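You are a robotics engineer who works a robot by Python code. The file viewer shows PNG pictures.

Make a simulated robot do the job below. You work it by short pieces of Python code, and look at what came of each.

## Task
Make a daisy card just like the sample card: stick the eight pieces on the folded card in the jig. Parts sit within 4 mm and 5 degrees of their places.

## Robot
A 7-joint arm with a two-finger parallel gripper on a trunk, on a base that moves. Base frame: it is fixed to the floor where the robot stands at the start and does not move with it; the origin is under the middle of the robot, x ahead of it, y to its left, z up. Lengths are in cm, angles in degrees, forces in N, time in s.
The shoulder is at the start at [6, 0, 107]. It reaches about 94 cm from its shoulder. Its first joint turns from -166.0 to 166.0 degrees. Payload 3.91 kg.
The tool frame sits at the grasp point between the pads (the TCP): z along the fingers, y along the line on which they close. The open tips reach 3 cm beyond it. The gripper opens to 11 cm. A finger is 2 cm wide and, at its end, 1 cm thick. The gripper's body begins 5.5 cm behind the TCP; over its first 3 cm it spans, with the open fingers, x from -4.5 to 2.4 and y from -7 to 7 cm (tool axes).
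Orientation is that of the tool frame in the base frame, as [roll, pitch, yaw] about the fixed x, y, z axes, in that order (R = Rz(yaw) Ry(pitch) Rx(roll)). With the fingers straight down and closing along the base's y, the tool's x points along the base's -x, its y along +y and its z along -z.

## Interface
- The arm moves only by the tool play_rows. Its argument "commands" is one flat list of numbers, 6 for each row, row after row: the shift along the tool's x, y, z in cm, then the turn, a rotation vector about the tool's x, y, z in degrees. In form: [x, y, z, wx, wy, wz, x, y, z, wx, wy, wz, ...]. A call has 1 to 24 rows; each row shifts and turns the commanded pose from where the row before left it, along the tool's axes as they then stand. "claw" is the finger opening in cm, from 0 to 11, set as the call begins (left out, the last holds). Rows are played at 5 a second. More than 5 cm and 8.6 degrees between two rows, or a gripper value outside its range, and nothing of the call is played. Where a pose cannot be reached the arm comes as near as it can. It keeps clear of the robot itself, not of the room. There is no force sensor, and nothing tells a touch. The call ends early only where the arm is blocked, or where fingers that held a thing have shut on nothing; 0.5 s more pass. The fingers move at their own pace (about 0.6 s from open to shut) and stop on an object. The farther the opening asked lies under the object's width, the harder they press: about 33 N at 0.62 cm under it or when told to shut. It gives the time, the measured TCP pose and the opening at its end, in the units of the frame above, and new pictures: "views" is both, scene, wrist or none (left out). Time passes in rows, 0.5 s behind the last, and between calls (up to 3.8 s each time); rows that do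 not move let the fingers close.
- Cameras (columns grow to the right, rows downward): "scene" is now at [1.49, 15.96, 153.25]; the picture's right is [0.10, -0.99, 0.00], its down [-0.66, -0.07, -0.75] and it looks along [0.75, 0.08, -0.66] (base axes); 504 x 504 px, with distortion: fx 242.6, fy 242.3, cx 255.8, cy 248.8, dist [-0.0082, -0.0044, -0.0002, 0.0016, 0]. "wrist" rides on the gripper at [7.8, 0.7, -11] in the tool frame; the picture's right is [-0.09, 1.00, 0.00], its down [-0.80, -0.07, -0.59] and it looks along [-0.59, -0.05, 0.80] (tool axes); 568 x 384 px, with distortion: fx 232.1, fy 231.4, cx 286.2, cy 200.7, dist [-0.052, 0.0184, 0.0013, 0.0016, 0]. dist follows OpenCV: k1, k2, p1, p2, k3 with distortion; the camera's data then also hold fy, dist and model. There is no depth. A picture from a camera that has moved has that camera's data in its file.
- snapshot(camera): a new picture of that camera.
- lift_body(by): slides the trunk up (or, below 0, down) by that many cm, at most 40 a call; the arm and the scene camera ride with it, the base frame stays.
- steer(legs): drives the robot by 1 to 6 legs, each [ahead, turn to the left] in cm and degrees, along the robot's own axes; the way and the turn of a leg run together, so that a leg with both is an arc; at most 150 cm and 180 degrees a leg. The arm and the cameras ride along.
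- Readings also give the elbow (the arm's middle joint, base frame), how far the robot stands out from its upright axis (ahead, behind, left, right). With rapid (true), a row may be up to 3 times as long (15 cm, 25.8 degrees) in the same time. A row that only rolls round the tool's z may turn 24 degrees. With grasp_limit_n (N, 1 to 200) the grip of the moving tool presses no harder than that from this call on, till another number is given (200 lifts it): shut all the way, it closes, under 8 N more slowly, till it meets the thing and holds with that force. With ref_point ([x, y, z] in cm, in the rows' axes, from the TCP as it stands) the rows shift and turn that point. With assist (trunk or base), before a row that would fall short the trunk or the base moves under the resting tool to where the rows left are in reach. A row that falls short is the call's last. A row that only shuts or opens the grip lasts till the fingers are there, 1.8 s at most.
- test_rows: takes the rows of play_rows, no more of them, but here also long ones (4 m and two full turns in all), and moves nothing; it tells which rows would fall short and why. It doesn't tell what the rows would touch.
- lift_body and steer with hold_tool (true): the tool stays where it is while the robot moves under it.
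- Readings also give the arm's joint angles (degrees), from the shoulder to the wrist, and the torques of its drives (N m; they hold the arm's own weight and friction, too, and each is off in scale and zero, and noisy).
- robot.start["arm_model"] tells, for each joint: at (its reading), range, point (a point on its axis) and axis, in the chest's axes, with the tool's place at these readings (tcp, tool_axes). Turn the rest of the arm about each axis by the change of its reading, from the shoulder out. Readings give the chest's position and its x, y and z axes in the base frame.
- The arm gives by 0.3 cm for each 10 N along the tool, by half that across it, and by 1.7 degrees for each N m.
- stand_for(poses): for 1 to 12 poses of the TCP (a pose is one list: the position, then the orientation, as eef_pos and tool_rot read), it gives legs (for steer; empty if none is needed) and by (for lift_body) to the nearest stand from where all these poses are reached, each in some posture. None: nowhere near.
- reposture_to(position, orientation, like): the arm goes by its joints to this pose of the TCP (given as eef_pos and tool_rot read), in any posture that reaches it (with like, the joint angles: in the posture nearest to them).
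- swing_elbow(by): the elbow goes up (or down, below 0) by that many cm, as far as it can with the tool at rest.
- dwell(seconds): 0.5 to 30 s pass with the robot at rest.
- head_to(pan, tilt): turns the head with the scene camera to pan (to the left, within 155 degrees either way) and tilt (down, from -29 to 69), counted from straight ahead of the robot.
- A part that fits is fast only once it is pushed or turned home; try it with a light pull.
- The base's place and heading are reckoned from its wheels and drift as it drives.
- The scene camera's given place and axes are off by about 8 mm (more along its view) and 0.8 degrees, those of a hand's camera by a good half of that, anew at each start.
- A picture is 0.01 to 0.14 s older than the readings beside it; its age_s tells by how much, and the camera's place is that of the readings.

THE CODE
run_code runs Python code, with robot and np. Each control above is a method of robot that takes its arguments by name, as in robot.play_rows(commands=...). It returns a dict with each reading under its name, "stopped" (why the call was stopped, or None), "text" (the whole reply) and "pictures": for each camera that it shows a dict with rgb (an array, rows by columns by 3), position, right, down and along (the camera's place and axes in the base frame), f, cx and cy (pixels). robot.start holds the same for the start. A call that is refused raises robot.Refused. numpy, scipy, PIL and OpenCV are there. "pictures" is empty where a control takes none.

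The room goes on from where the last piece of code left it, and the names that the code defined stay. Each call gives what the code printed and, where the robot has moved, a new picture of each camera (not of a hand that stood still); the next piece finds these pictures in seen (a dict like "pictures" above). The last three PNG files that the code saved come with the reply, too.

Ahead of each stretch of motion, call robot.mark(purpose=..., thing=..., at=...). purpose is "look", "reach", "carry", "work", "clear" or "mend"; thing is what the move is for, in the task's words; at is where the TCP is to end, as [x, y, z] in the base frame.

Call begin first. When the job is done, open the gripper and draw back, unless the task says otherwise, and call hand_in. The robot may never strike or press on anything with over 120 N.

Request:
begin()

```text
The code runs in /workdir/runs/start0.
clock: 0.0
eef_pos: [26.92, -22.86, 113.33]
tool_rot: [-180.0, 0.0, -179.9]
opening: 11.0
joint angles: [14.8, -10.9, -28.7, 124.3, -5.7, 65.4, -40.6]
joint torques: [0.09, -3.74, 0.7, -6.82, 0.04, 0.06, 0.04]
elbow: [1.83, -0.72, 144.91]
trunk travel left (down, up): [-51.5, 9.5]
robot x, y, heading: [0.01, 0.02, -0.1]
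stands out: [32.4, 25.0, 25.8, 29.8]
chest position: [0.05, 0.02, 106.97]
chest axes: [[1.0, 0.0, 0.0], [0.0, 1.0, 0.0], [0.0, 0.0, 1.0]]
head pan, tilt: [6.0, 41.4]
at 0 s; pictures: scene, wrist
```

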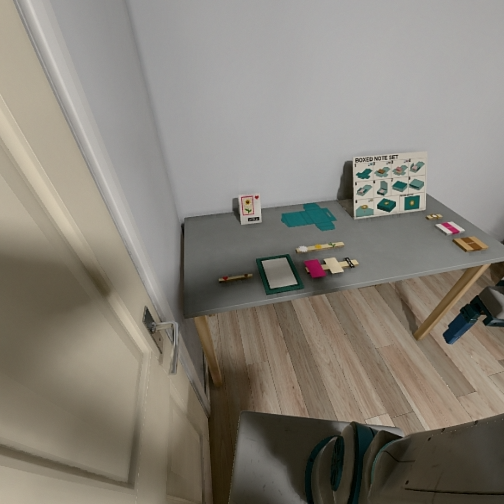

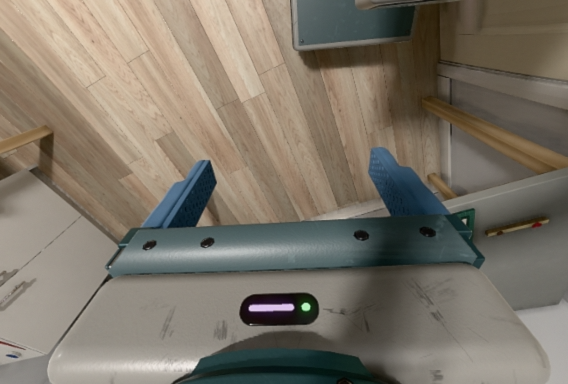

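```python
import numpy as np, cv2
from PIL import Image
s=robot.start
for k,v in s.items():
    if k not in('pictures',): print(k,':',v)
for c,p in s['pictures'].items():
    print(c,{k:v for k,v in p.items() if k!='rgb'})
im=s['pictures']['scene']['rgb']
def crop(im,x0,y0,x1,y1,sc,name):
    c=im[y0:y1,x0:x1]
    c=cv2.resize(c,None,fx=sc,fy=sc,interpolation=cv2.INTER_CUBIC)
    Image.fromarray(c).save(name)
crop(im,170,140,504,330,4,'a.png')
print([m for m in dir(robot) if not m.startswith('_')])
```

```text
stopped : None
text : clock: 0.0
eef_pos: [26.92, -22.86, 113.33]
tool_rot: [-180.0, 0.0, -179.9]
opening: 11.0
joint angles: [14.8, -10.9, -28.7, 124.3, -5.7, 65.4, -40.6]
joint torques: [0.09, -3.74, 0.7, -6.82, 0.04, 0.06, 0.04]
elbow: [1.83, -0.72, 144.91]
trunk travel left (down, up): [-51.5, 9.5]
robot x, y, heading: [0.01, 0.02, -0.1]
stands out: [32.4, 25.0, 25.8, 29.8]
chest position: [0.05, 0.02, 106.97]
chest axes: [[1.0, 0.0, 0.0], [0.0, 1.0, 0.0], [0.0, 0.0, 1.0]]
head pan, tilt: [6.0, 41.4]
clock : 0.0
eef_pos : [26.92, -22.86, 113.33]
tool_rot : [-180.0, 0.0, -179.9]
opening : 11.0
joint angles : [14.8, -10.9, -28.7, 124.3, -5.7, 65.4, -40.6]
joint torques : [0.09, -3.74, 0.7, -6.82, 0.04, 0.06, 0.04]
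elbow : [1.83, -0.72, 144.91]
trunk travel left (down, up) : [-51.5, 9.5]
robot x, y, heading : [0.01, 0.02, -0.1]
stands out : [32.4, 25.0, 25.8, 29.8]
chest position : [0.05, 0.02, 106.97]
chest axes : [[1.0, 0.0, 0.0], [0.0, 1.0, 0.0], [0.0, 0.0, 1.0]]
head pan, tilt : [6.0, 41.4]
arm_model : {'at': [14.81, -10.86, -28.65, 124.28, -5.71, 65.38, -40.64], 'range': [[-164.0, 164.0], [-84.0, 118.0], [-147.0, 147.0], [2.0, 147.0], [-164.0, 164.0], [-115.0, 115.0], [-172.0, 172.0]], 'point': [[6.0, 0.0, -15.99], [6.0, 0.0, 0.01], [3.93, 0.55, 11.2], [1.77, -0.76, 37.95], [10.44, -8.7, 36.7], [26.85, -22.79, 26.79], [26.85, -22.79, 19.79]], 'axis': [[0.0, 0.0, -1.0], [0.2556, 0.9668, 0.0], [-0.1821, 0.0481, 0.9821], [0.6796, 0.728, 0.0903], [0.6897, -0.5922, -0.4167], [0.6514, 0.7588, -0.0001], [-0.0001, 0.0, -1.0]], 'slides': [False, False, False, False, False, False, False], 'tcp': [26.85, -22.79, 6.29], 'tool_axes': [[-1.0, 0.0, 0.0001], [0.0, 1.0, 0.0], [-0.0001, 0.0, -1.0]]}
scene {'position': array([  1.49,  15.96, 153.25]), 'right': array([ 0.1041, -0.9946,  0.    ]), 'down': array([-0.658 , -0.0689, -0.7498]), 'along': array([ 0.7458,  0.078 , -0.6616]), 'f': 242.6, 'cx': 255.8, 'cy': 248.8, 'fy': 242.3, 'dist': array([-0.0082, -0.0044, -0.0002,  0.0016,  0.    ]), 'model': 'radial', 'age_s': 0.035}
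wrist {'position': array([ 19.08, -22.05, 124.34]), 'right': array([8.770e-02, 9.961e-01, 2.000e-04]), 'down': array([ 0.8025, -0.0708,  0.5926]), 'along': array([ 0.5903, -0.0519, -0.8056]), 'f': 232.1, 'cx': 286.2, 'cy': 200.7, 'fy': 231.4, 'dist': array([-0.052 ,  0.0184,  0.0013,  0.0016,  0.    ]), 'model': 'radial', 'age_s': 0.032}
['Refused', 'start']
at 0 s; pictures: a.png
```

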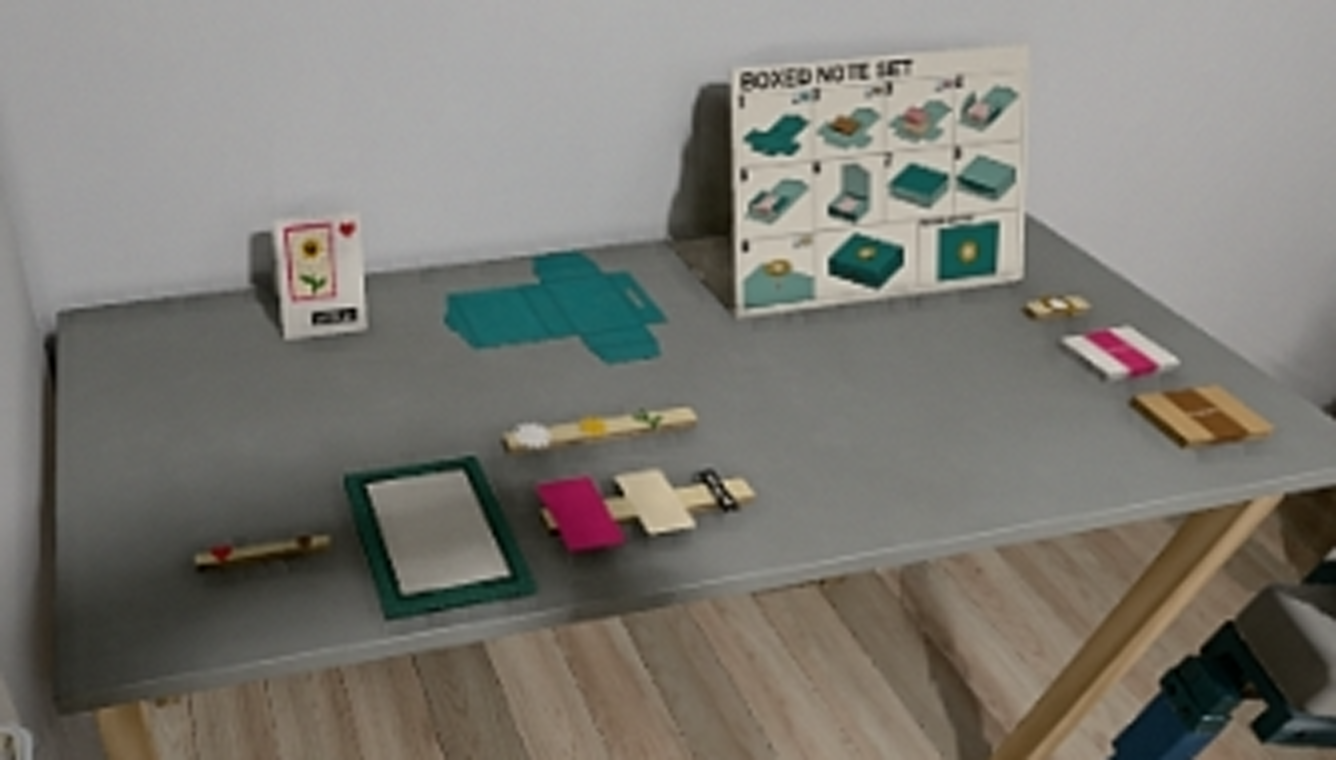

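```python
from scipy.spatial.transform import Rotation as Rot
def Kof(p): return np.array([[p['f'],0,p['cx']],[0,p['fy'],p['cy']],[0,0,1.]])
def Rcam(p): return np.array([p['right'],p['down'],p['along']]).T
def ray(p,uv):
    uv=np.array(uv,float).reshape(-1,1,2)
    n=cv2.undistortPoints(uv,Kof(p),np.array(p['dist'],float)).reshape(-1,2)
    d=np.c_[n,np.ones(len(n))]@Rcam(p).T
    return d/np.linalg.norm(d,axis=1,keepdims=True)
def onz(p,uv,z):
    d=ray(p,uv); o=np.array(p['position'])
    return o+d*((z-o[2])/d[:,2:3])
def proj(p,P):
    P=np.array(P,float).reshape(-1,3)
    c=(P-np.array(p['position']))@Rcam(p)
    uv,_=cv2.projectPoints(c,np.zeros(3),np.zeros(3),Kof(p),np.array(p['dist'],float))
    return uv.reshape(-1,2)
np.set_printoptions(precision=2,suppress=True,linewidth=150)
p0=s['pictures']['scene']; w0=s['pictures']['wrist']
print('feet',onz(p0,[[219,386],[418,338]],0))
print('wrist feet',onz(w0,[[423,101],[50,132],[432,178]],0))
for z in (70,75,80):
    print(z,onz(p0,[[184,315],[184,218],[427,194],[503,256],[256,259],[288,254],[304,288],[267,294],[241,224],[262,222]],z))
crop(im,130,280,504,504,3,'a.png')
crop(w0['rgb'],0,0,568,384,2,'b.png')
```

```text
feet [[ 51.6   42.85   0.  ]
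 [ 94.89 -84.32   0.  ]]
wrist feet [[  52.73   45.42    0.  ]
 [  50.17 -158.7     0.  ]
 [ 100.41   62.9     0.  ]]
70 [[ 52.83  50.    70.  ]
 [118.94  72.11  70.  ]
 [165.57 -87.33  70.  ]
 [102.82 -99.18  70.  ]
 [ 87.74  24.88  70.  ]
 [ 93.07   9.15  70.  ]
 [ 71.67   2.07  70.  ]
 [ 66.7   17.96  70.  ]
 [116.34  36.71  70.  ]
 [119.64  24.62  70.  ]]
75 [[ 49.74  47.95  75.  ]
 [111.88  68.74  75.  ]
 [155.71 -81.13  75.  ]
 [ 96.74 -92.27  75.  ]
 [ 82.56  24.35  75.  ]
 [ 87.57   9.56  75.  ]
 [ 67.46   2.9   75.  ]
 [ 62.78  17.84  75.  ]
 [109.44  35.46  75.  ]
 [112.54  24.1   75.  ]]
80 [[ 46.66  45.91  80.  ]
 [104.83  65.36  80.  ]
 [145.86 -74.93  80.  ]
 [ 90.65 -85.35  80.  ]
 [ 77.38  23.81  80.  ]
 [ 82.07   9.97  80.  ]
 [ 63.24   3.74  80.  ]
 [ 58.87  17.72  80.  ]
 [102.54  34.22  80.  ]
 [105.44  23.58  80.  ]]
at 0 s; pictures: a.png, b.png
```

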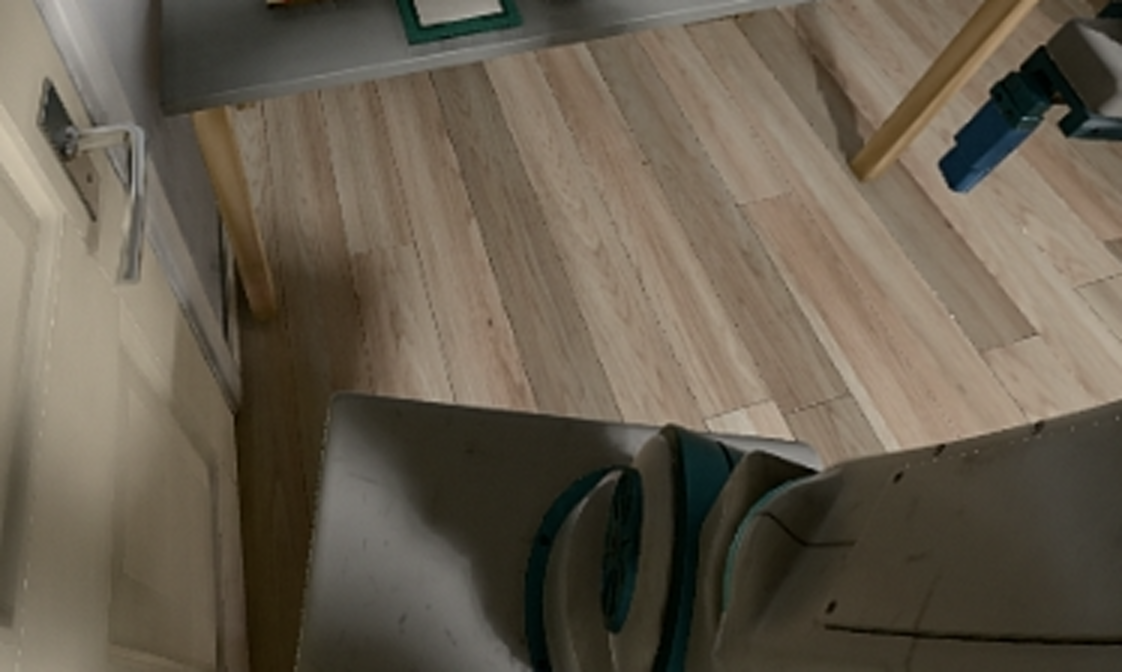

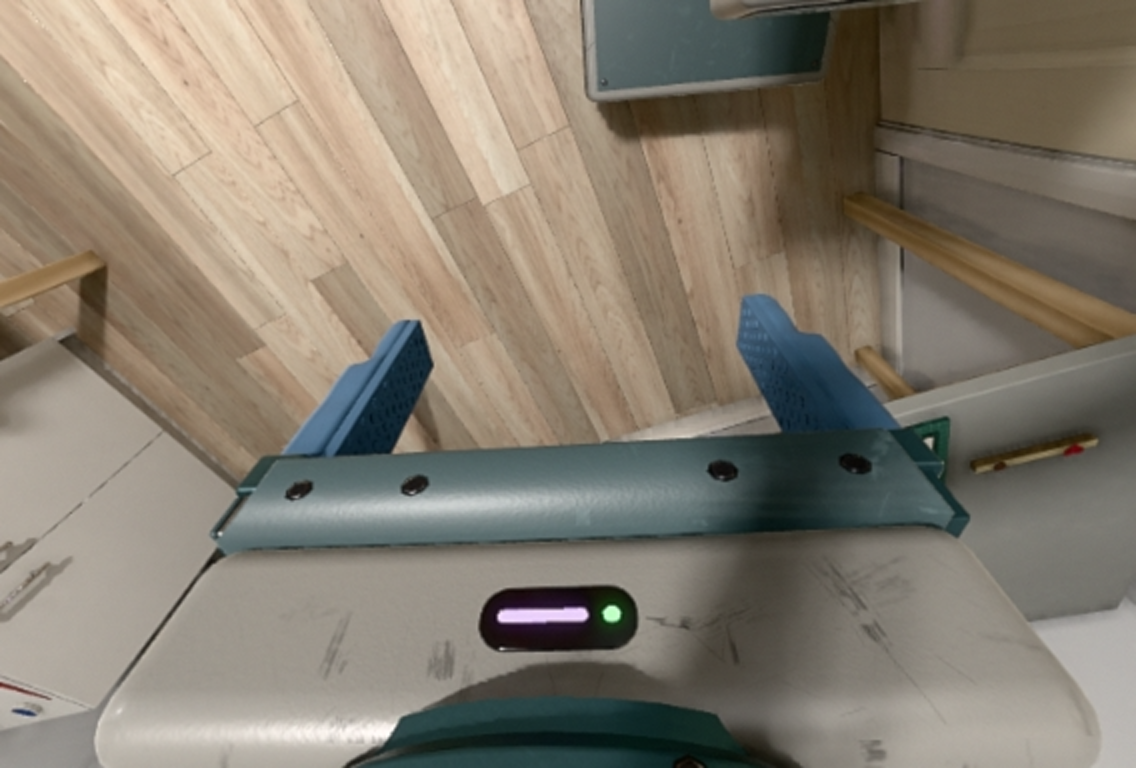

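```python
def tri(obs):
    A=np.zeros((3,3));b=np.zeros(3);L=[]
    for p,uv in obs:
        d=ray(p,uv)[0];o=np.array(p['position']);M=np.eye(3)-np.outer(d,d);A+=M;b+=M@o;L.append((M,o))
    X=np.linalg.solve(A,b)
    return X,[round(float(np.linalg.norm(M@(X-o))),2) for M,o in L]
print(tri([(p0,[225,278.2]),(w0,[537,224.7])]))
print(tri([(p0,[246,275.2]),(w0,[500,233])]))
print(tri([(p0,[266.3,293.5]),(w0,[474,208.5])]))
a=np.radians(18.6);U=np.array([np.cos(a),np.sin(a),0]);V=np.array([-np.sin(a),np.cos(a),0])
for nm,P in [('wallfloor',onz(p0,[[209,416],[207,470],[210,385]],0)),('wallfloor w',onz(w0,[[438,65],[440,10],[438,170]],0)),('base',onz(w0,[[295,50],[412,40]],25)),('base',onz(w0,[[295,50],[412,40]],35))]:
    print(nm,P,P@U,P@V)
pts={'heart':[225,278.2],'dot':[246,275.2],'pink':[315,268],'cream':[334,265],'label':[349,262],'white':[303,249],'yellow':[318,246.5],'stem':[332,244.5],'card':[279.5,273],'sample':[251,223],'edgeL':[184,315],'edgeR':[503,256]}
for k,uv in pts.items():
    P=onz(p0,uv,76)[0];print(k,P,round(P@U,1),round(P@V,1))
```

```text
(array([60.29, 33.71, 85.07]), [0.25, 0.25])
(array([62.43, 26.12, 85.12]), [0.34, 0.34])
(array([55.33, 17.92, 83.89]), [0.54, 0.54])
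wallfloor [[36.29 45.    0.  ]
 [14.66 40.65  0.  ]
 [51.56 48.2   0.  ]] [48.75 26.86 64.24] [31.08 33.85 29.24]
wallfloor w [[36.53 48.55  0.  ]
 [15.58 43.43 -0.  ]
 [94.83 65.05  0.  ]] [ 50.11  28.62 110.63] [34.36 36.19 31.41]
base [[ 23.99 -19.31  25.  ]
 [ 24.21  22.7   25.  ]] [16.57 30.18] [-25.95  13.8 ]
base [[ 23.49 -19.59  35.  ]
 [ 23.69  18.2   35.  ]] [16.02 28.26] [-26.06   9.69]
heart [68.48 36.08 76.  ] 76.4 12.4
dot [71.11 27.46 76.  ] 76.2 3.3
pink [78.53 -2.26 76.  ] 73.7 -27.2
cream [ 81.3  -10.85  76.  ] 73.6 -36.2
label [ 83.96 -17.87  76.  ] 73.9 -43.7
white [90.79  2.49 76.  ] 86.8 -26.6
yellow [93.4  -4.83 76.  ] 87.0 -34.4
stem [ 95.64 -11.8   76.  ] 86.9 -41.7
card [73.89 13.23 76.  ] 74.3 -11.0
sample [109.55  29.91  76.  ] 113.4 -6.6
edgeL [49.13 47.55 76.  ] 61.7 29.4
edgeR [ 95.52 -90.88  76.  ] 61.5 -116.6
at 0 s; pictures: none, as the robot has not moved
```

```python
robot.mark(purpose="reach",thing="the pieces and the folded card in the jig",at=[56.6,-11.2,113.3])
r=robot.steer(legs=[[13,0],[11,18.6]])
print(r['text'])
p1=r['pictures']['scene']
print({k:v for k,v in p1.items() if k!='rgb'})
```

```text
clock: 2.6
eef_pos: [56.69, -11.26, 113.34]
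tool_rot: [-180.0, -0.1, -161.4]
opening: 11.0
joint angles: [14.8, -10.9, -28.7, 124.3, -5.7, 65.4, -40.7]
joint torques: [0.02, -3.46, 0.53, -6.78, 0.07, 0.03, 0.03]
elbow: [25.88, 1.84, 144.84]
trunk travel left (down, up): [-51.5, 9.5]
robot x, y, heading: [23.71, 1.58, 18.9]
stands out: [32.4, 25.0, 25.8, 29.8]
chest position: [23.98, 1.75, 107.02]
chest axes: [[0.9473, 0.3204, -0.0002], [-0.3204, 0.9473, 0.0], [0.0002, 0.0001, 1.0]]
head pan, tilt: [6.0, 41.4]
{'position': array([ 20.24,  17.3 , 153.25]), 'right': array([ 0.42, -0.91,  0.  ]), 'down': array([-0.6 , -0.28, -0.75]), 'along': array([ 0.68,  0.31, -0.66]), 'f': 242.6, 'cx': 255.8, 'cy': 248.8, 'fy': 242.3, 'dist': array([-0.01, -0.  , -0.  ,  0.  ,  0.  ]), 'model': 'radial', 'age_s': 0.037}
at 3 s; pictures: scene, wrist
```

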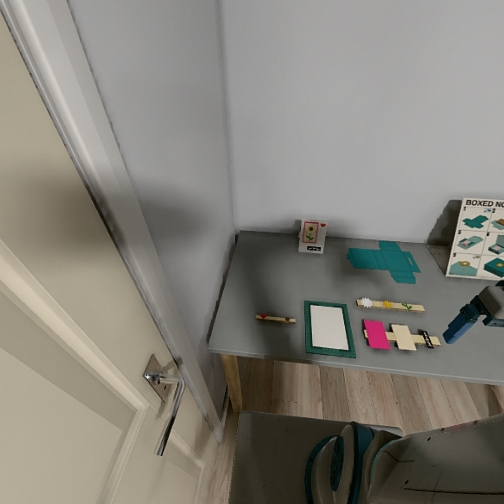

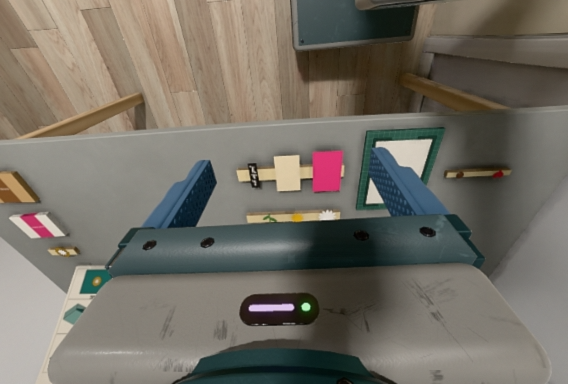

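```python
import pickle,time
def snap(cam,n=1):
    ims=[]
    for i in range(n):
        r=robot.snapshot(camera=cam);p=r['pictures'][cam];ims.append(p['rgb'].astype(np.float32))
    p=dict(p);p['f32']=np.mean(ims,0);p['rgb']=np.clip(p['f32']+.5,0,255).astype(np.uint8)
    p['r']={k:v for k,v in r.items() if k not in('pictures',)}
    if n>1:p['noise']=float(np.std(ims,0).mean())
    return p
p1=snap('scene',4);w1=snap('wrist',4)
print(p1['r'],p1['noise'],w1['noise'])
crop(p1['rgb'],245,285,455,365,6,'a.png')
crop(p1['rgb'],288,212,338,260,18,'b.png')
crop(w1['rgb'],220,115,520,235,5,'c.png')
```

```text
{'stopped': None, 'text': 'taken', 'taken': ''} 0.6050465703010559 7.699075222015381
at 3 s; pictures: a.png, b.png, c.png
```

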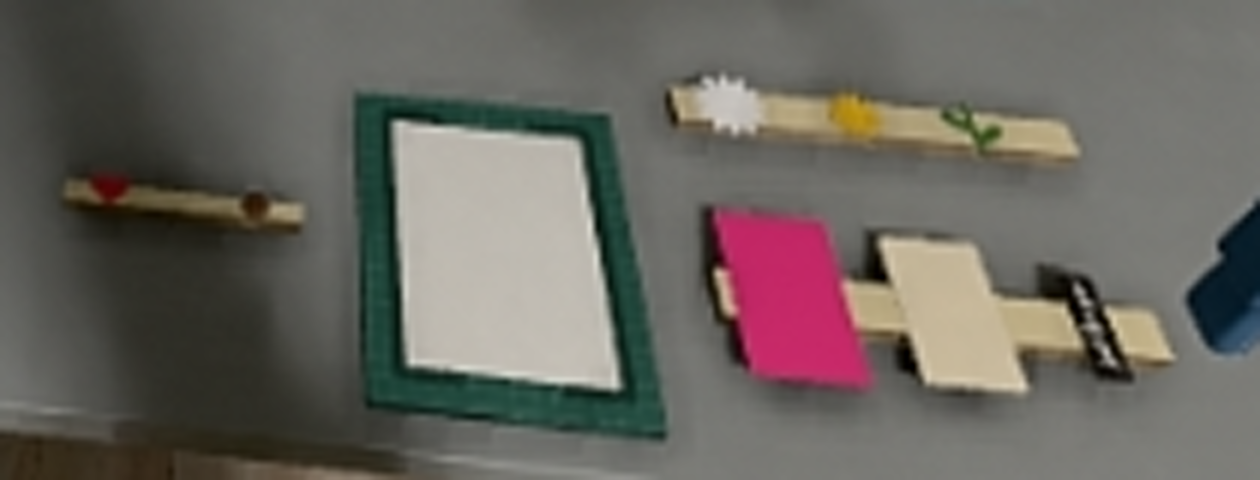

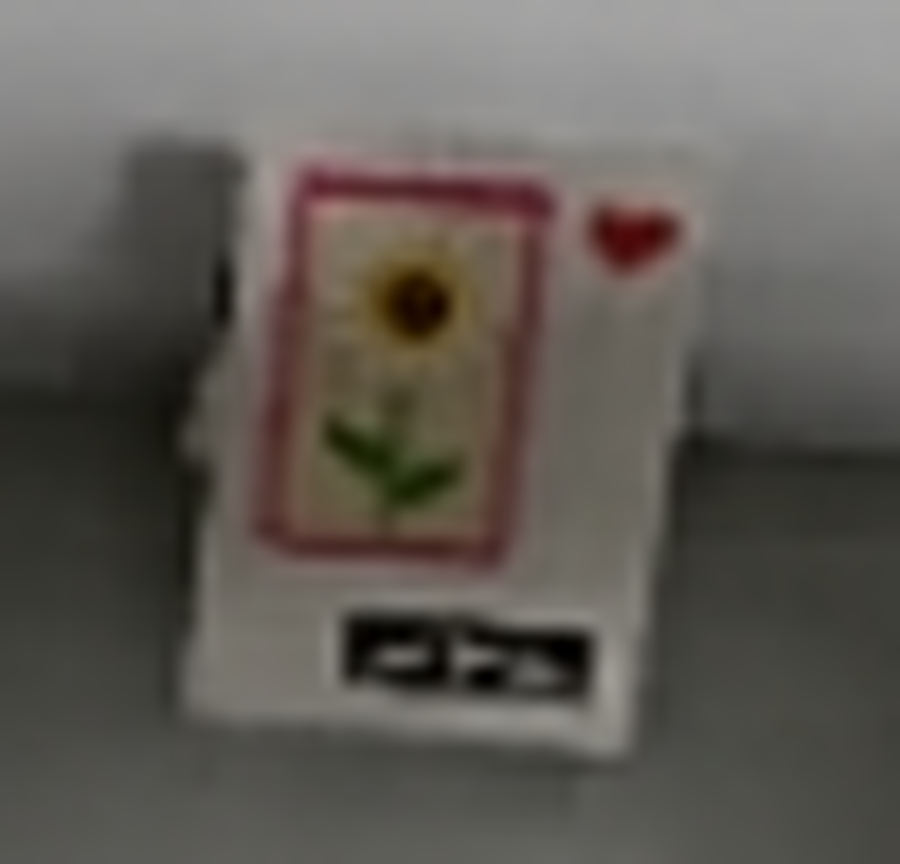

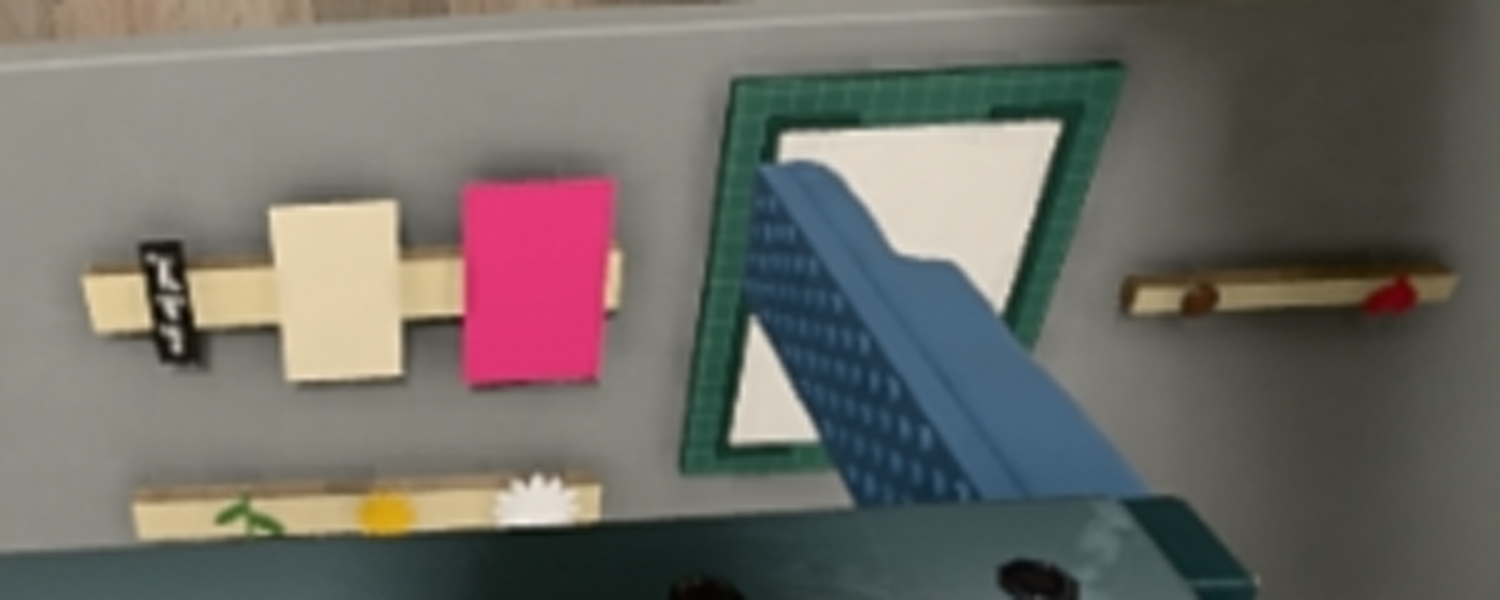

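```python
def A_(x,y): return [245+(x+.5)/6-.5,285+(y+.5)/6-.5]
def B_(x,y): return [288+(x+.5)/18-.5,212+(y+.5)/18-.5]
def C_(x,y): return [220+(x+.5)/5-.5,115+(y+.5)/5-.5]
def Z_(x,y): return [170+(x+.5)/4-.5,140+(y+.5)/4-.5]
Z=np.array([0,0,1.]);RT=np.array([U,V,Z]).T   # table frame -> base
def T(P): return np.array(P)@RT
def Bs(P): return np.array(P)@RT.T
L={'matFL':[(p0,Z_(344,474)),(p1,A_(354,92))],
'matFR':[(p0,Z_(475,455)),(p1,A_(610,115)),(w1,C_(681,474))],
'matNR':[(p0,Z_(537,593)),(p1,A_(667,436)),(w1,C_(733,80))],
'matNL':[(p0,Z_(386,617)),(p1,A_(365,405)),(w1,C_(1125,63))],
'cardFR':[(p0,Z_(463,470)),(p1,A_(580,138)),(w1,C_(728,445))],
'cardNR':[(p0,Z_(511,577)),(p1,A_(624,390)),(w1,C_(779,131))],
'cardNL':[(p0,Z_(402,594)),(p1,A_(406,366)),(w1,C_(1064,119))],
'pinkFL':[(p0,Z_(535,484)),(p1,A_(711,208)),(w1,C_(600,376))],
'pinkFR':[(p0,Z_(590,476)),(p1,A_(825,220)),(w1,C_(465,384))],
'pinkNR':[(p0,Z_(627,543)),(p1,A_(873,388)),(w1,C_(463,184))],
'pinkNL':[(p0,Z_(569,552)),(p1,A_(751,376)),(w1,C_(616,178))],
'smpBL':[(p0,Z_(284,339)),(p1,B_(185,712))],
'smpBR':[(p0,Z_(368,330)),(p1,B_(628,755))],
'smpTL':[(p0,Z_(274,220)),(p1,B_(255,120))],
'smpheart':[(p0,Z_(346,230)),(p1,B_(630,235))],
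'heart':[(p0,Z_(222,554)),(p1,A_(109,186)),(w1,C_(1392,297))],
'dot':[(p0,Z_(305,542)),(p1,A_(255,205)),(w1,C_(1200,299))],
'yellow':[(p0,Z_(594,427)),(p1,A_(854,115)),(w1,C_(387,513))],
}
for k,o in L.items():
    X,e=tri(o);print(k,T(X),e, T(tri(o[1:])[0]) if len(o)>2 else '')
```

```text
matFL [78.41 -1.35 83.04] [0.04, 0.04] 
matFR [ 76.86 -15.35  84.05] [0.26, 0.57, 0.78] [ 76.72 -15.43  84.05]
matNR [ 58.38 -15.08  83.91] [0.14, 0.55, 0.48] [ 58.3  -15.13  84.19]
matNL [58.73 -0.91 83.76] [0.08, 0.34, 0.36] [58.68 -0.97 83.83]
cardFR [ 75.19 -13.45  83.99] [0.15, 0.53, 0.6] [ 75.06 -13.52  84.09]
cardNR [ 60.34 -13.28  84.28] [0.15, 0.52, 0.5] [ 60.23 -13.36  84.52]
cardNL [60.56 -2.88 84.3 ] [0.1, 0.43, 0.42] [60.49 -2.96 84.43]
pinkFL [ 70.56 -19.44  84.96] [0.19, 0.61, 0.79] [ 70.5  -19.48  84.89]
pinkFR [ 70.15 -25.07  85.36] [0.13, 0.62, 0.73] [ 70.12 -25.1   85.31]
pinkNR [ 61.1  -24.92  85.26] [0.09, 0.55, 0.56] [ 61.02 -24.93  85.43]
pinkNL [ 61.37 -19.3   85.03] [0.15, 0.45, 0.5] [ 61.26 -19.36  85.2 ]
smpBL [107.58  -0.15  80.13] [0.15, 0.15] 
smpBR [106.6  -10.95  80.56] [0.08, 0.08] 
smpTL [113.03  -0.38  94.25] [0.09, 0.09] 
smpheart [111.79  -9.28  92.46] [0.18, 0.18] 
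heart [69.02 12.51 84.5 ] [0.21, 0.48, 0.28] [69.   12.42 84.71]
dot [68.58  4.61 84.6 ] [0.1, 0.5, 0.4] [68.56  4.56 84.72]
yellow [ 77.45 -28.73  84.92] [0.21, 0.69, 0.9] [ 77.51 -28.79  84.68]
at 3 s; pictures: none, as the robot has not moved
```

```python
from scipy.spatial.transform import Slerp
from scipy.interpolate import PchipInterpolator
R0=np.diag([-1.,1,-1])
def ori(yaw=0,fwd=0):  # in table frame
    return Rot.from_euler('z',yaw,degrees=True).as_matrix()@Rot.from_euler('y',-fwd,degrees=True).as_matrix()@R0
def pose_of(r):
    return T(r['eef_pos']), RT.T@Rot.from_euler('xyz',r['tool_rot'],degrees=True).as_matrix()
def yaw_of(R):
    return Rot.from_matrix(R@R0.T).as_euler('xyz',degrees=True)
ST={'r':r}; ST['cmd']=pose_of(r)
def plan(wps,vmax=4.0,wmax=8.0,start=None,nmin=2):
    P0,Rr=start or ST['cmd']
    Ps=[np.array(P0)]+[np.array(w[0],float) for w in wps]; Rs=[Rr]+[w[1] for w in wps]
    d=[max(np.linalg.norm(Ps[i+1]-Ps[i])/vmax,np.degrees(Rot.from_matrix(Rs[i].T@Rs[i+1]).magnitude())/wmax,1e-3) for i in range(len(wps))]
    t=np.r_[0,np.cumsum(d)]
    fp=PchipInterpolator(t,np.array(Ps)); fr=Slerp(t,Rot.from_matrix(np.array(Rs)))
    tt=np.linspace(0,t[-1],400);PP=fp(tt);RR=fr(np.clip(tt,0,t[-1]))
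    dl=np.maximum(np.linalg.norm(np.diff(PP,axis=0),axis=1)/vmax,np.degrees((RR[:-1].inv()*RR[1:]).magnitude())/wmax)+1e-9
    sl=np.r_[0,np.cumsum(dl)]
    n=nmin
    while True:
        w=np.minimum(1,np.minimum((np.arange(n)+.8)/2.,(n-np.arange(n)-.4)/2.4))
        if w.sum()>=sl[-1]:break
        n+=1
    ts=np.clip(np.interp(np.cumsum(w)/w.sum()*sl[-1],sl,tt),0,t[-1])
    rows=[];P,Rm=Ps[0],Rs[0]
    for x in ts:
        P2,R2=fp(x),fr(x).as_matrix()
        rows.append(np.r_[Rm.T@(P2-P),Rot.from_matrix(Rm.T@R2).as_rotvec(degrees=True)]);P,Rm=P2,R2
    return np.array(rows),(P,Rm)
def flat(rows): return [round(float(x),4) for x in np.array(rows).ravel()]
LOG=[]
def play(rows,end,**kw):
    kw.setdefault('views','none')
    r=robot.play_rows(commands=flat(rows),**kw)
    ST['r']=r;ST['cmd']=end;LOG.append((r,end))
    P,Rm=pose_of(r)
    print('t',r['clock'],'rows',len(rows),'stop',r['stopped'],'P',P,'err',P-end[0],'rot',yaw_of(Rm),'rerr',Rot.from_matrix(Rm@end[1].T).as_rotvec(degrees=True),'open',r['opening'])
    print('   q',r['joint angles'],'tau',r['joint torques'],'chest',r['chest position'])
    if r['stopped']: print(r['text'])
    return r
def go(wps,vmax=4.0,wmax=8.0,hold=0,nmin=2,**kw):
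    rows,end=plan(wps,vmax,wmax,nmin=nmin)
    if hold: rows=np.r_[rows,np.zeros((hold,6))]
    return play(rows,end,**kw)
def test(wps):
    P,Rm=ST['cmd'];rows=[]
    for P2,R2 in wps:
        P2=np.array(P2,float);rows.append(np.r_[Rm.T@(P2-P),Rot.from_matrix(Rm.T@R2).as_rotvec(degrees=True)]);P,Rm=P2,R2
    print(robot.test_rows(commands=flat(rows))['text'])
def mark(pu,th,P): robot.mark(purpose=pu,thing=th,at=[round(float(x),2) for x in Bs(P)])
W={}
def wsnap(name,n=4):
    p=snap('wrist',n);p['r']=ST['r'];p['cmd']=ST['cmd'];W[name]=p;return p
w1['r']=r;w1['cmd']=ST['cmd'];W['w1']=w1
print(ST['cmd'][0],yaw_of(ST['cmd'][1]))
test([([75,-21,102],ori(0,5)),([100.5,-5,98.7],ori(0,45))])
test([([75,-21,102],ori(0,5)),([100.5,-5,98.7],ori(0,45)),([80,-12,100],ori(50,15)),([66,-22,95],ori(90)),([66,-22,88],ori(90)),([68,-7,88],ori(90)),([77,-36,88],ori(90)),([66,-37,88],ori(90)),([69,12,88],ori(90))])
```

```text
[ 50.14 -28.75 113.34] [-0.   0.1 -0. ]
every row is in reach
every row is in reach
at 3 s; pictures: scene, wrist
```

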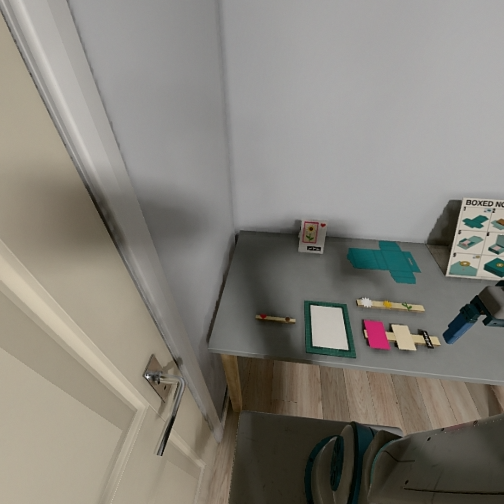

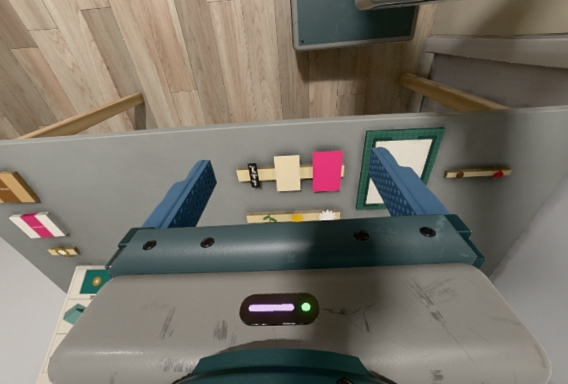

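```python
mark("look","the sample card",[69,-21,101])
r=go([([69,-21,101],ori(0,3))])
w2=wsnap('w2');p2=snap('scene')
crop(w2['rgb'],90,0,490,230,4,'a.png')
```

```text
t 4.6 rows 8 stop None P [ 68.87 -20.99 101.17] err [-0.13  0.01  0.17] rot [-0.2 -3.1 -0. ] rerr [-0.2  -0.1  -0.01] open 11.0
   q [5.4, 15.4, -18.1, 118.3, 8.2, 44.6, -28.4] tau [0.54, -11.16, -0.83, -5.76, 0.13, -0.11, 0.01] chest [23.95, 1.74, 107.02]
at 5 s; pictures: scene, wrist, a.png
```

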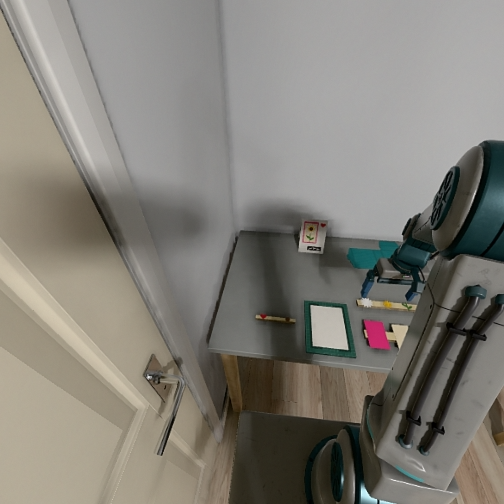

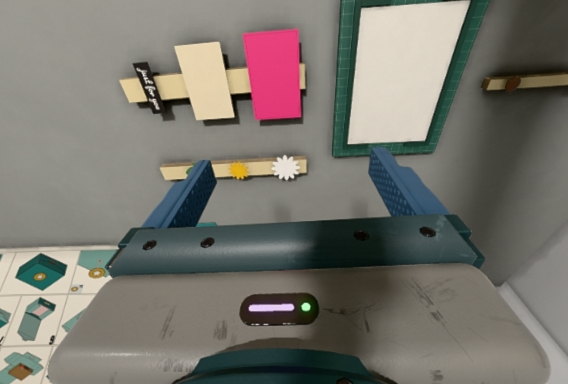

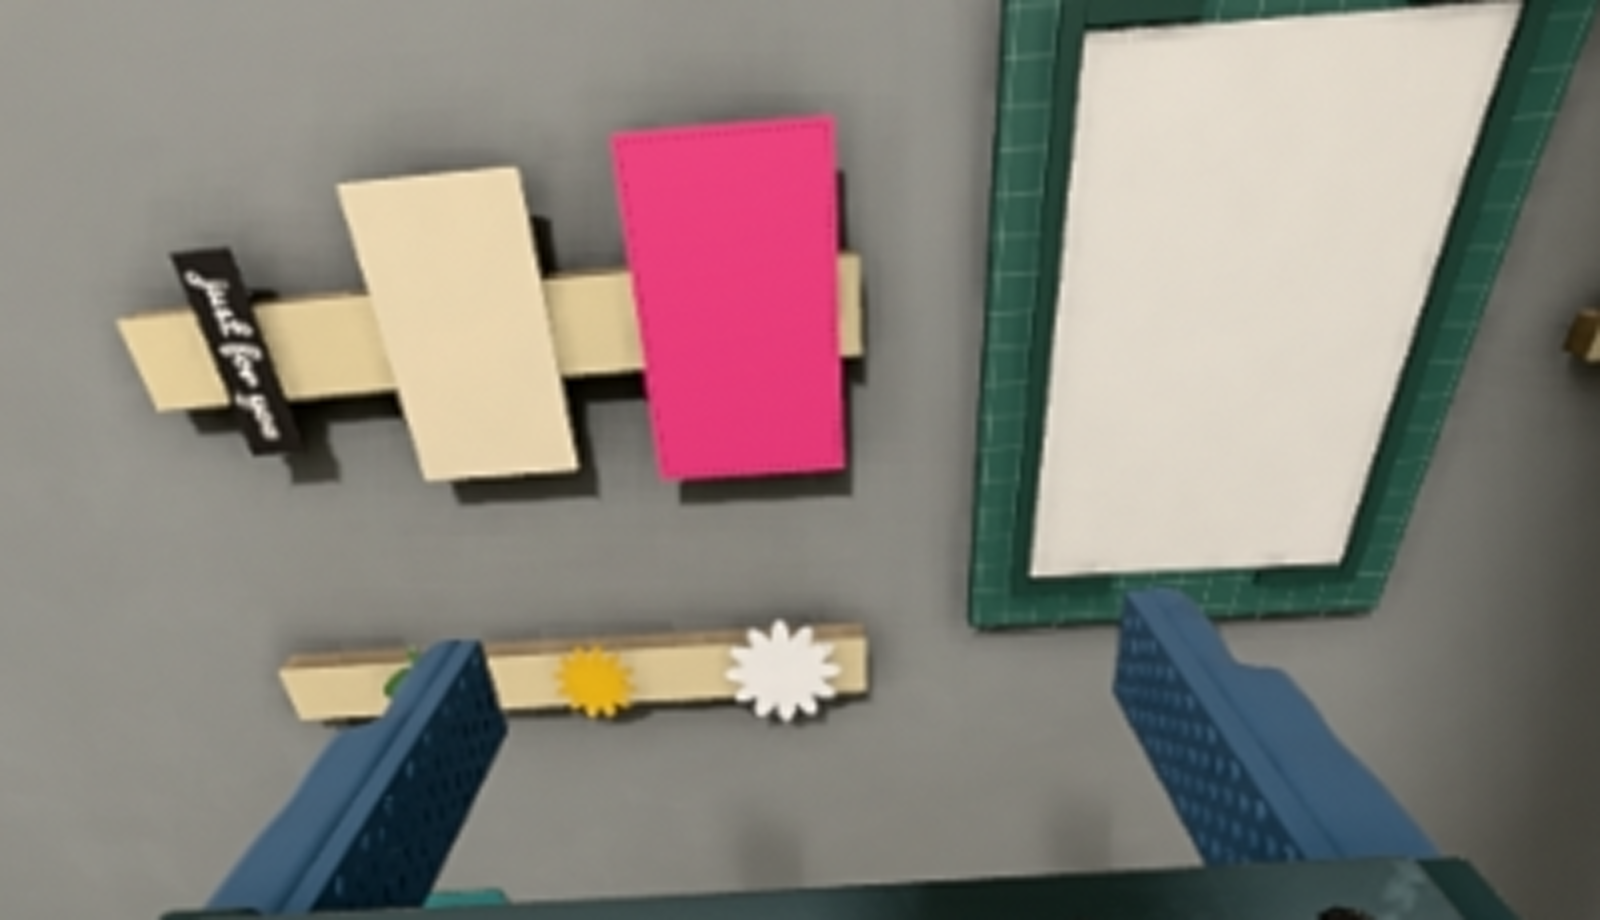

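```python
print(T(onz(p1,[B_(185,712),B_(628,755)],83.7)))
mark("look","the sample card",[99.5,-5,98.5])
r=go([([99.5,-5,98.5],ori(0,45))])
w3=wsnap('w3',6);p3=snap('scene')
crop(w3['rgb'],170,0,410,230,5,'a.png')
```

```text
[[103.47   0.21  83.7 ]
 [103.05 -10.12  83.7 ]]
t 7.4 rows 11 stop None P [99.36 -5.   98.61] err [-0.14 -0.    0.11] rot [  0.1 -44.9  -0.2] rerr [ 0.07  0.1  -0.13] open 11.0
   q [-3.9, 39.8, -4.2, 92.3, 23.0, 3.3, -20.4] tau [0.32, -18.77, -0.36, -6.47, 0.02, -0.88, 0.0] chest [23.97, 1.73, 107.02]
at 7 s; pictures: scene, wrist, a.png
```

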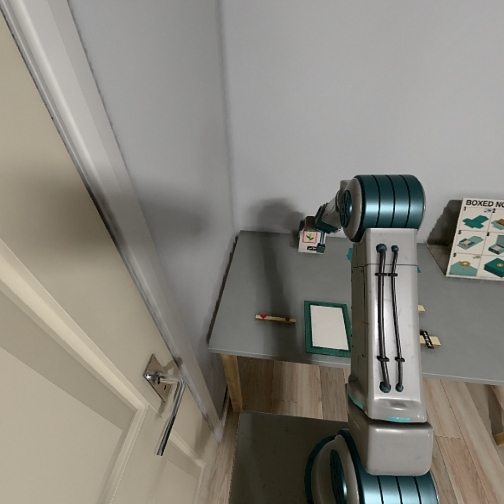

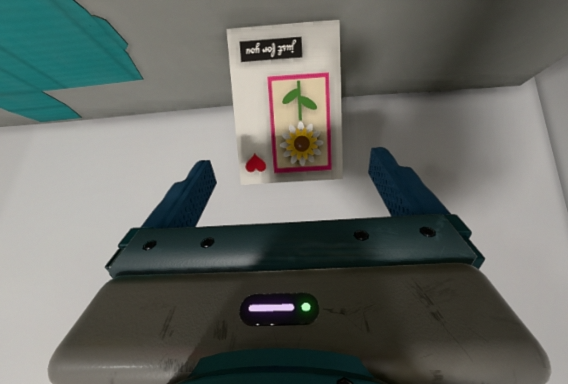

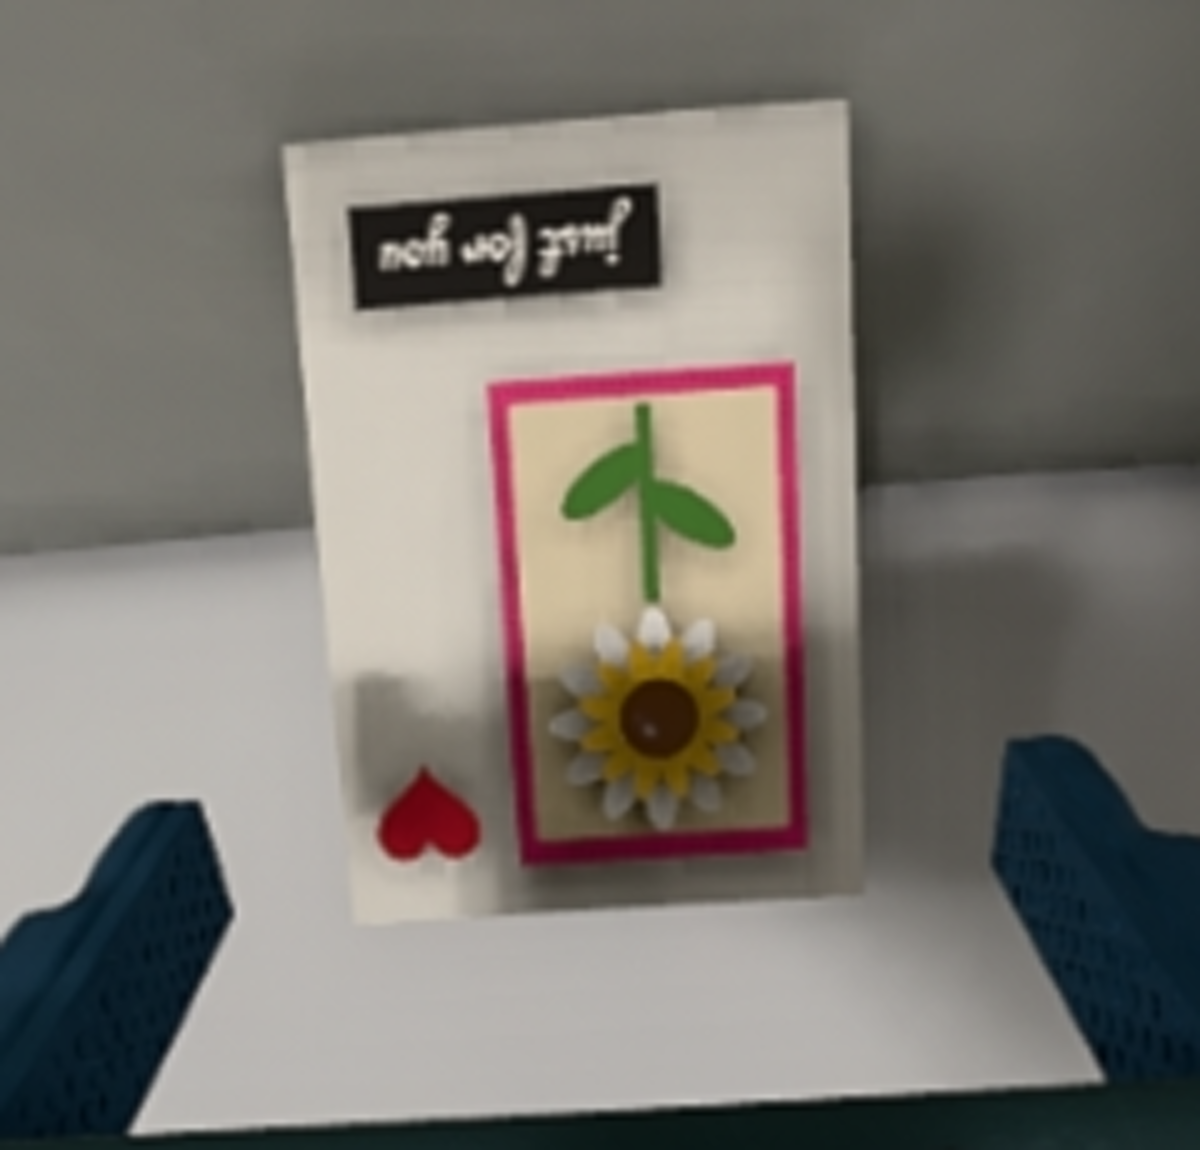

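```python
from scipy.optimize import least_squares
from scipy.ndimage import map_coordinates, gaussian_filter1d
w3=wsnap('w3',12)
def undist(p,uv): return cv2.undistortPointsIter(np.array(uv,float).reshape(-1,1,2),Kof(p),np.array(p['dist'],float),None,None,(3,50,1e-9)).reshape(-1,2) if hasattr(cv2,'undistortPointsIter') else cv2.undistortPoints(np.array(uv,float).reshape(-1,1,2),Kof(p),np.array(p['dist'],float)).reshape(-1,2)
def redist(p,n):
    n=np.array(n,float).reshape(-1,2)
    return cv2.projectPoints(np.c_[n,np.ones(len(n))],np.zeros(3),np.zeros(3),Kof(p),np.array(p['dist'],float))[0].reshape(-1,2)
def samp(p,uv):
    return np.stack([map_coordinates(p['f32'][...,c],[uv[...,1],uv[...,0]],order=3,mode='nearest') for c in range(3)],-1)
def edgepts(p,a,b,lo=.08,hi=.92,wd=2.2,n=None,lum=True):
    na,nb=undist(p,[a,b]);Lp=np.linalg.norm(np.array(a)-b);n=n or max(6,int(Lp*(hi-lo)))
    t=np.linspace(lo,hi,n);c=redist(p,na+t[:,None]*(nb-na))
    d=(np.array(b)-a)/Lp;nn=np.array([-d[1],d[0]]);o=np.arange(-wd-1,wd+1.01,.1)
    S=samp(p,c[:,None,:]+o[None,:,None]*nn)
    if lum:S=(S@np.array([.299,.587,.114]))[...,None]
    g=np.linalg.norm(gaussian_filter1d(S,4,axis=1,order=1),axis=-1);g[:,:10]=0;g[:,-10:]=0
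    k=g.argmax(1);return c+o[k][:,None]*nn,g.max(1)
def fitline(p,pts):
    n=undist(p,pts);l=cv2.fitLine((n*232).astype(np.float32),cv2.DIST_HUBER,.3,.001,.001).ravel()
    return np.array([-l[1],l[0],(l[1]*l[2]-l[0]*l[3])/232])
def quad(p,cs,wd=2.2,lum=True):
    cs=np.array(cs,float)
    for it in range(2):
        ls=[fitline(p,edgepts(p,cs[i],cs[(i+1)%4],wd=wd,lum=lum)[0]) for i in range(4)]
        X=np.array([np.cross(ls[i-1],ls[i]) for i in range(4)]);cs=redist(p,X[:,:2]/X[:,2:])
    return cs
def cv_(x0,y0,sc): return lambda pts:(np.array(pts,float)+.5)/sc-.5+[x0,y0]
f=cv_(170,0,5)
SQ={'card':quad(w3,f([[848,99],[283,146],[355,922],[864,892]])),  # BL,BR,TR,TL
'pink':quad(w3,f([[794,362],[487,383],[522,866],[808,848]]),1.5),
'cream':quad(w3,f([[776,386],[508,404],[537,843],[789,828]]),1.5),
'label':quad(w3,f([[658,183],[347,208],[357,310],[661,286]]))}
for k,v in SQ.items():print(k,((v+.5-[170,0])*5-.5).round().tolist())
n=undist(w3,SQ['card'])
def res(x):
    O=np.array([[-1,-1,0],[1,-1,0],[1,1,0],[-1,1,0]])*[5.25,x[6]/2,0]
    c=Rot.from_rotvec(x[:3]).apply(O)+x[3:6];return ((c[:,:2]/c[:,2:]-n)*232).ravel()
O=np.array([[-1,-1,0],[1,-1,0],[1,1,0],[-1,1,0]])*[5.25,7.4,0]
ok,rv,tv=cv2.solvePnP(O,n,np.eye(3),None)
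sol=least_squares(res,np.r_[rv.ravel(),tv.ravel(),14.8]);print(sol.x,sol.fun)
Rs=Rot.from_rotvec(rv.ravel()).as_matrix();ts=tv.ravel()
smp=dict(w3);smp['position']=-Rs.T@ts;smp['right'],smp['down'],smp['along']=Rs
print('cam in card',smp['position']); print('corners world',T((O@Rs.T+ts)@Rcam(w3).T+w3['position']))
for k,v in SQ.items():
    for z in (0,.2):
        Q=onz(smp,v,z)[:,:2];print(k,z,Q.mean(0),[round(np.linalg.norm(Q[i]-Q[(i+1)%4]),2) for i in range(4)],np.degrees(np.arctan2(*(Q[1]-Q[0]+Q[2]-Q[3])[::-1])).round(2))
def ortho(p,x0,x1,y0,y1,z,sc,name=None,grid=1,gain=1):
    xs=x0+(np.arange(int((x1-x0)*sc))+.5)/sc;ys=y1-(np.arange(int((y1-y0)*sc))+.5)/sc
    X,Y=np.meshgrid(xs,ys);uv=proj(p,np.c_[X.ravel(),Y.ravel(),np.full(X.size,z)]).reshape(*X.shape,2).astype(np.float32)
    o=np.clip(cv2.remap(p['f32'],uv[...,0],uv[...,1],cv2.INTER_CUBIC)*gain,0,255).astype(np.uint8)
    if grid:
        for x in np.arange(np.ceil(x0),x1,grid):
            for y in np.arange(np.ceil(y0),y1,grid):
                cv2.circle(o,(int((x-x0)*sc),int((y1-y)*sc)),2,(0,120,255),-1)
    if name:Image.fromarray(o).save(name)
    return o
ortho(smp,-6,6,-8,8,0,70,'a.png',gain=1.2);ortho(smp,-5,6,1,8,0.4,120,'b.png',gain=1.8);
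```

```text
card [[847.0, 98.0], [281.0, 145.0], [355.0, 923.0], [863.0, 895.0]]
pink [[793.0, 363.0], [488.0, 383.0], [519.0, 866.0], [806.0, 848.0]]
cream [[776.0, 386.0], [506.0, 404.0], [537.0, 841.0], [791.0, 827.0]]
label [[657.0, 183.0], [348.0, 208.0], [356.0, 310.0], [661.0, 286.0]]
[-0.09 -3.09 -0.32  0.03 -9.21 22.37 14.77] [ 0.03 -0.01  0.03  0.01 -0.03  0.08 -0.04 -0.07]
cam in card [-0.28  4.5  23.79]
corners world [[104.38   0.6   81.65]
 [104.17  -9.9   81.5 ]
 [109.32 -10.2   95.37]
 [109.52   0.3   95.53]]
card 0 [-0. -0.] [np.float64(10.52), np.float64(14.79), np.float64(10.5), np.float64(14.8)] -0.05
card 0.2 [-0.    0.04] [np.float64(10.43), np.float64(14.66), np.float64(10.42), np.float64(14.68)] -0.05
pink 0 [-1.2   1.76] [np.float64(5.81), np.float64(9.3), np.float64(5.86), np.float64(9.25)] -0.11
pink 0.2 [-1.19  1.78] [np.float64(5.76), np.float64(9.22), np.float64(5.81), np.float64(9.18)] -0.11
cream 0 [-1.22  1.72] [np.float64(5.16), np.float64(8.41), np.float64(5.16), np.float64(8.41)] -0.23
cream 0.2 [-1.21  1.74] [np.float64(5.11), np.float64(8.34), np.float64(5.12), np.float64(8.34)] -0.23
label 0 [ 1.21 -5.3 ] [np.float64(5.83), np.float64(1.8), np.float64(5.81), np.float64(1.8)] -0.1
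label 0.2 [ 1.2  -5.22] [np.float64(5.78), np.float64(1.79), np.float64(5.76), np.float64(1.79)] -0.1
at 7 s; pictures: a.png, b.png
```

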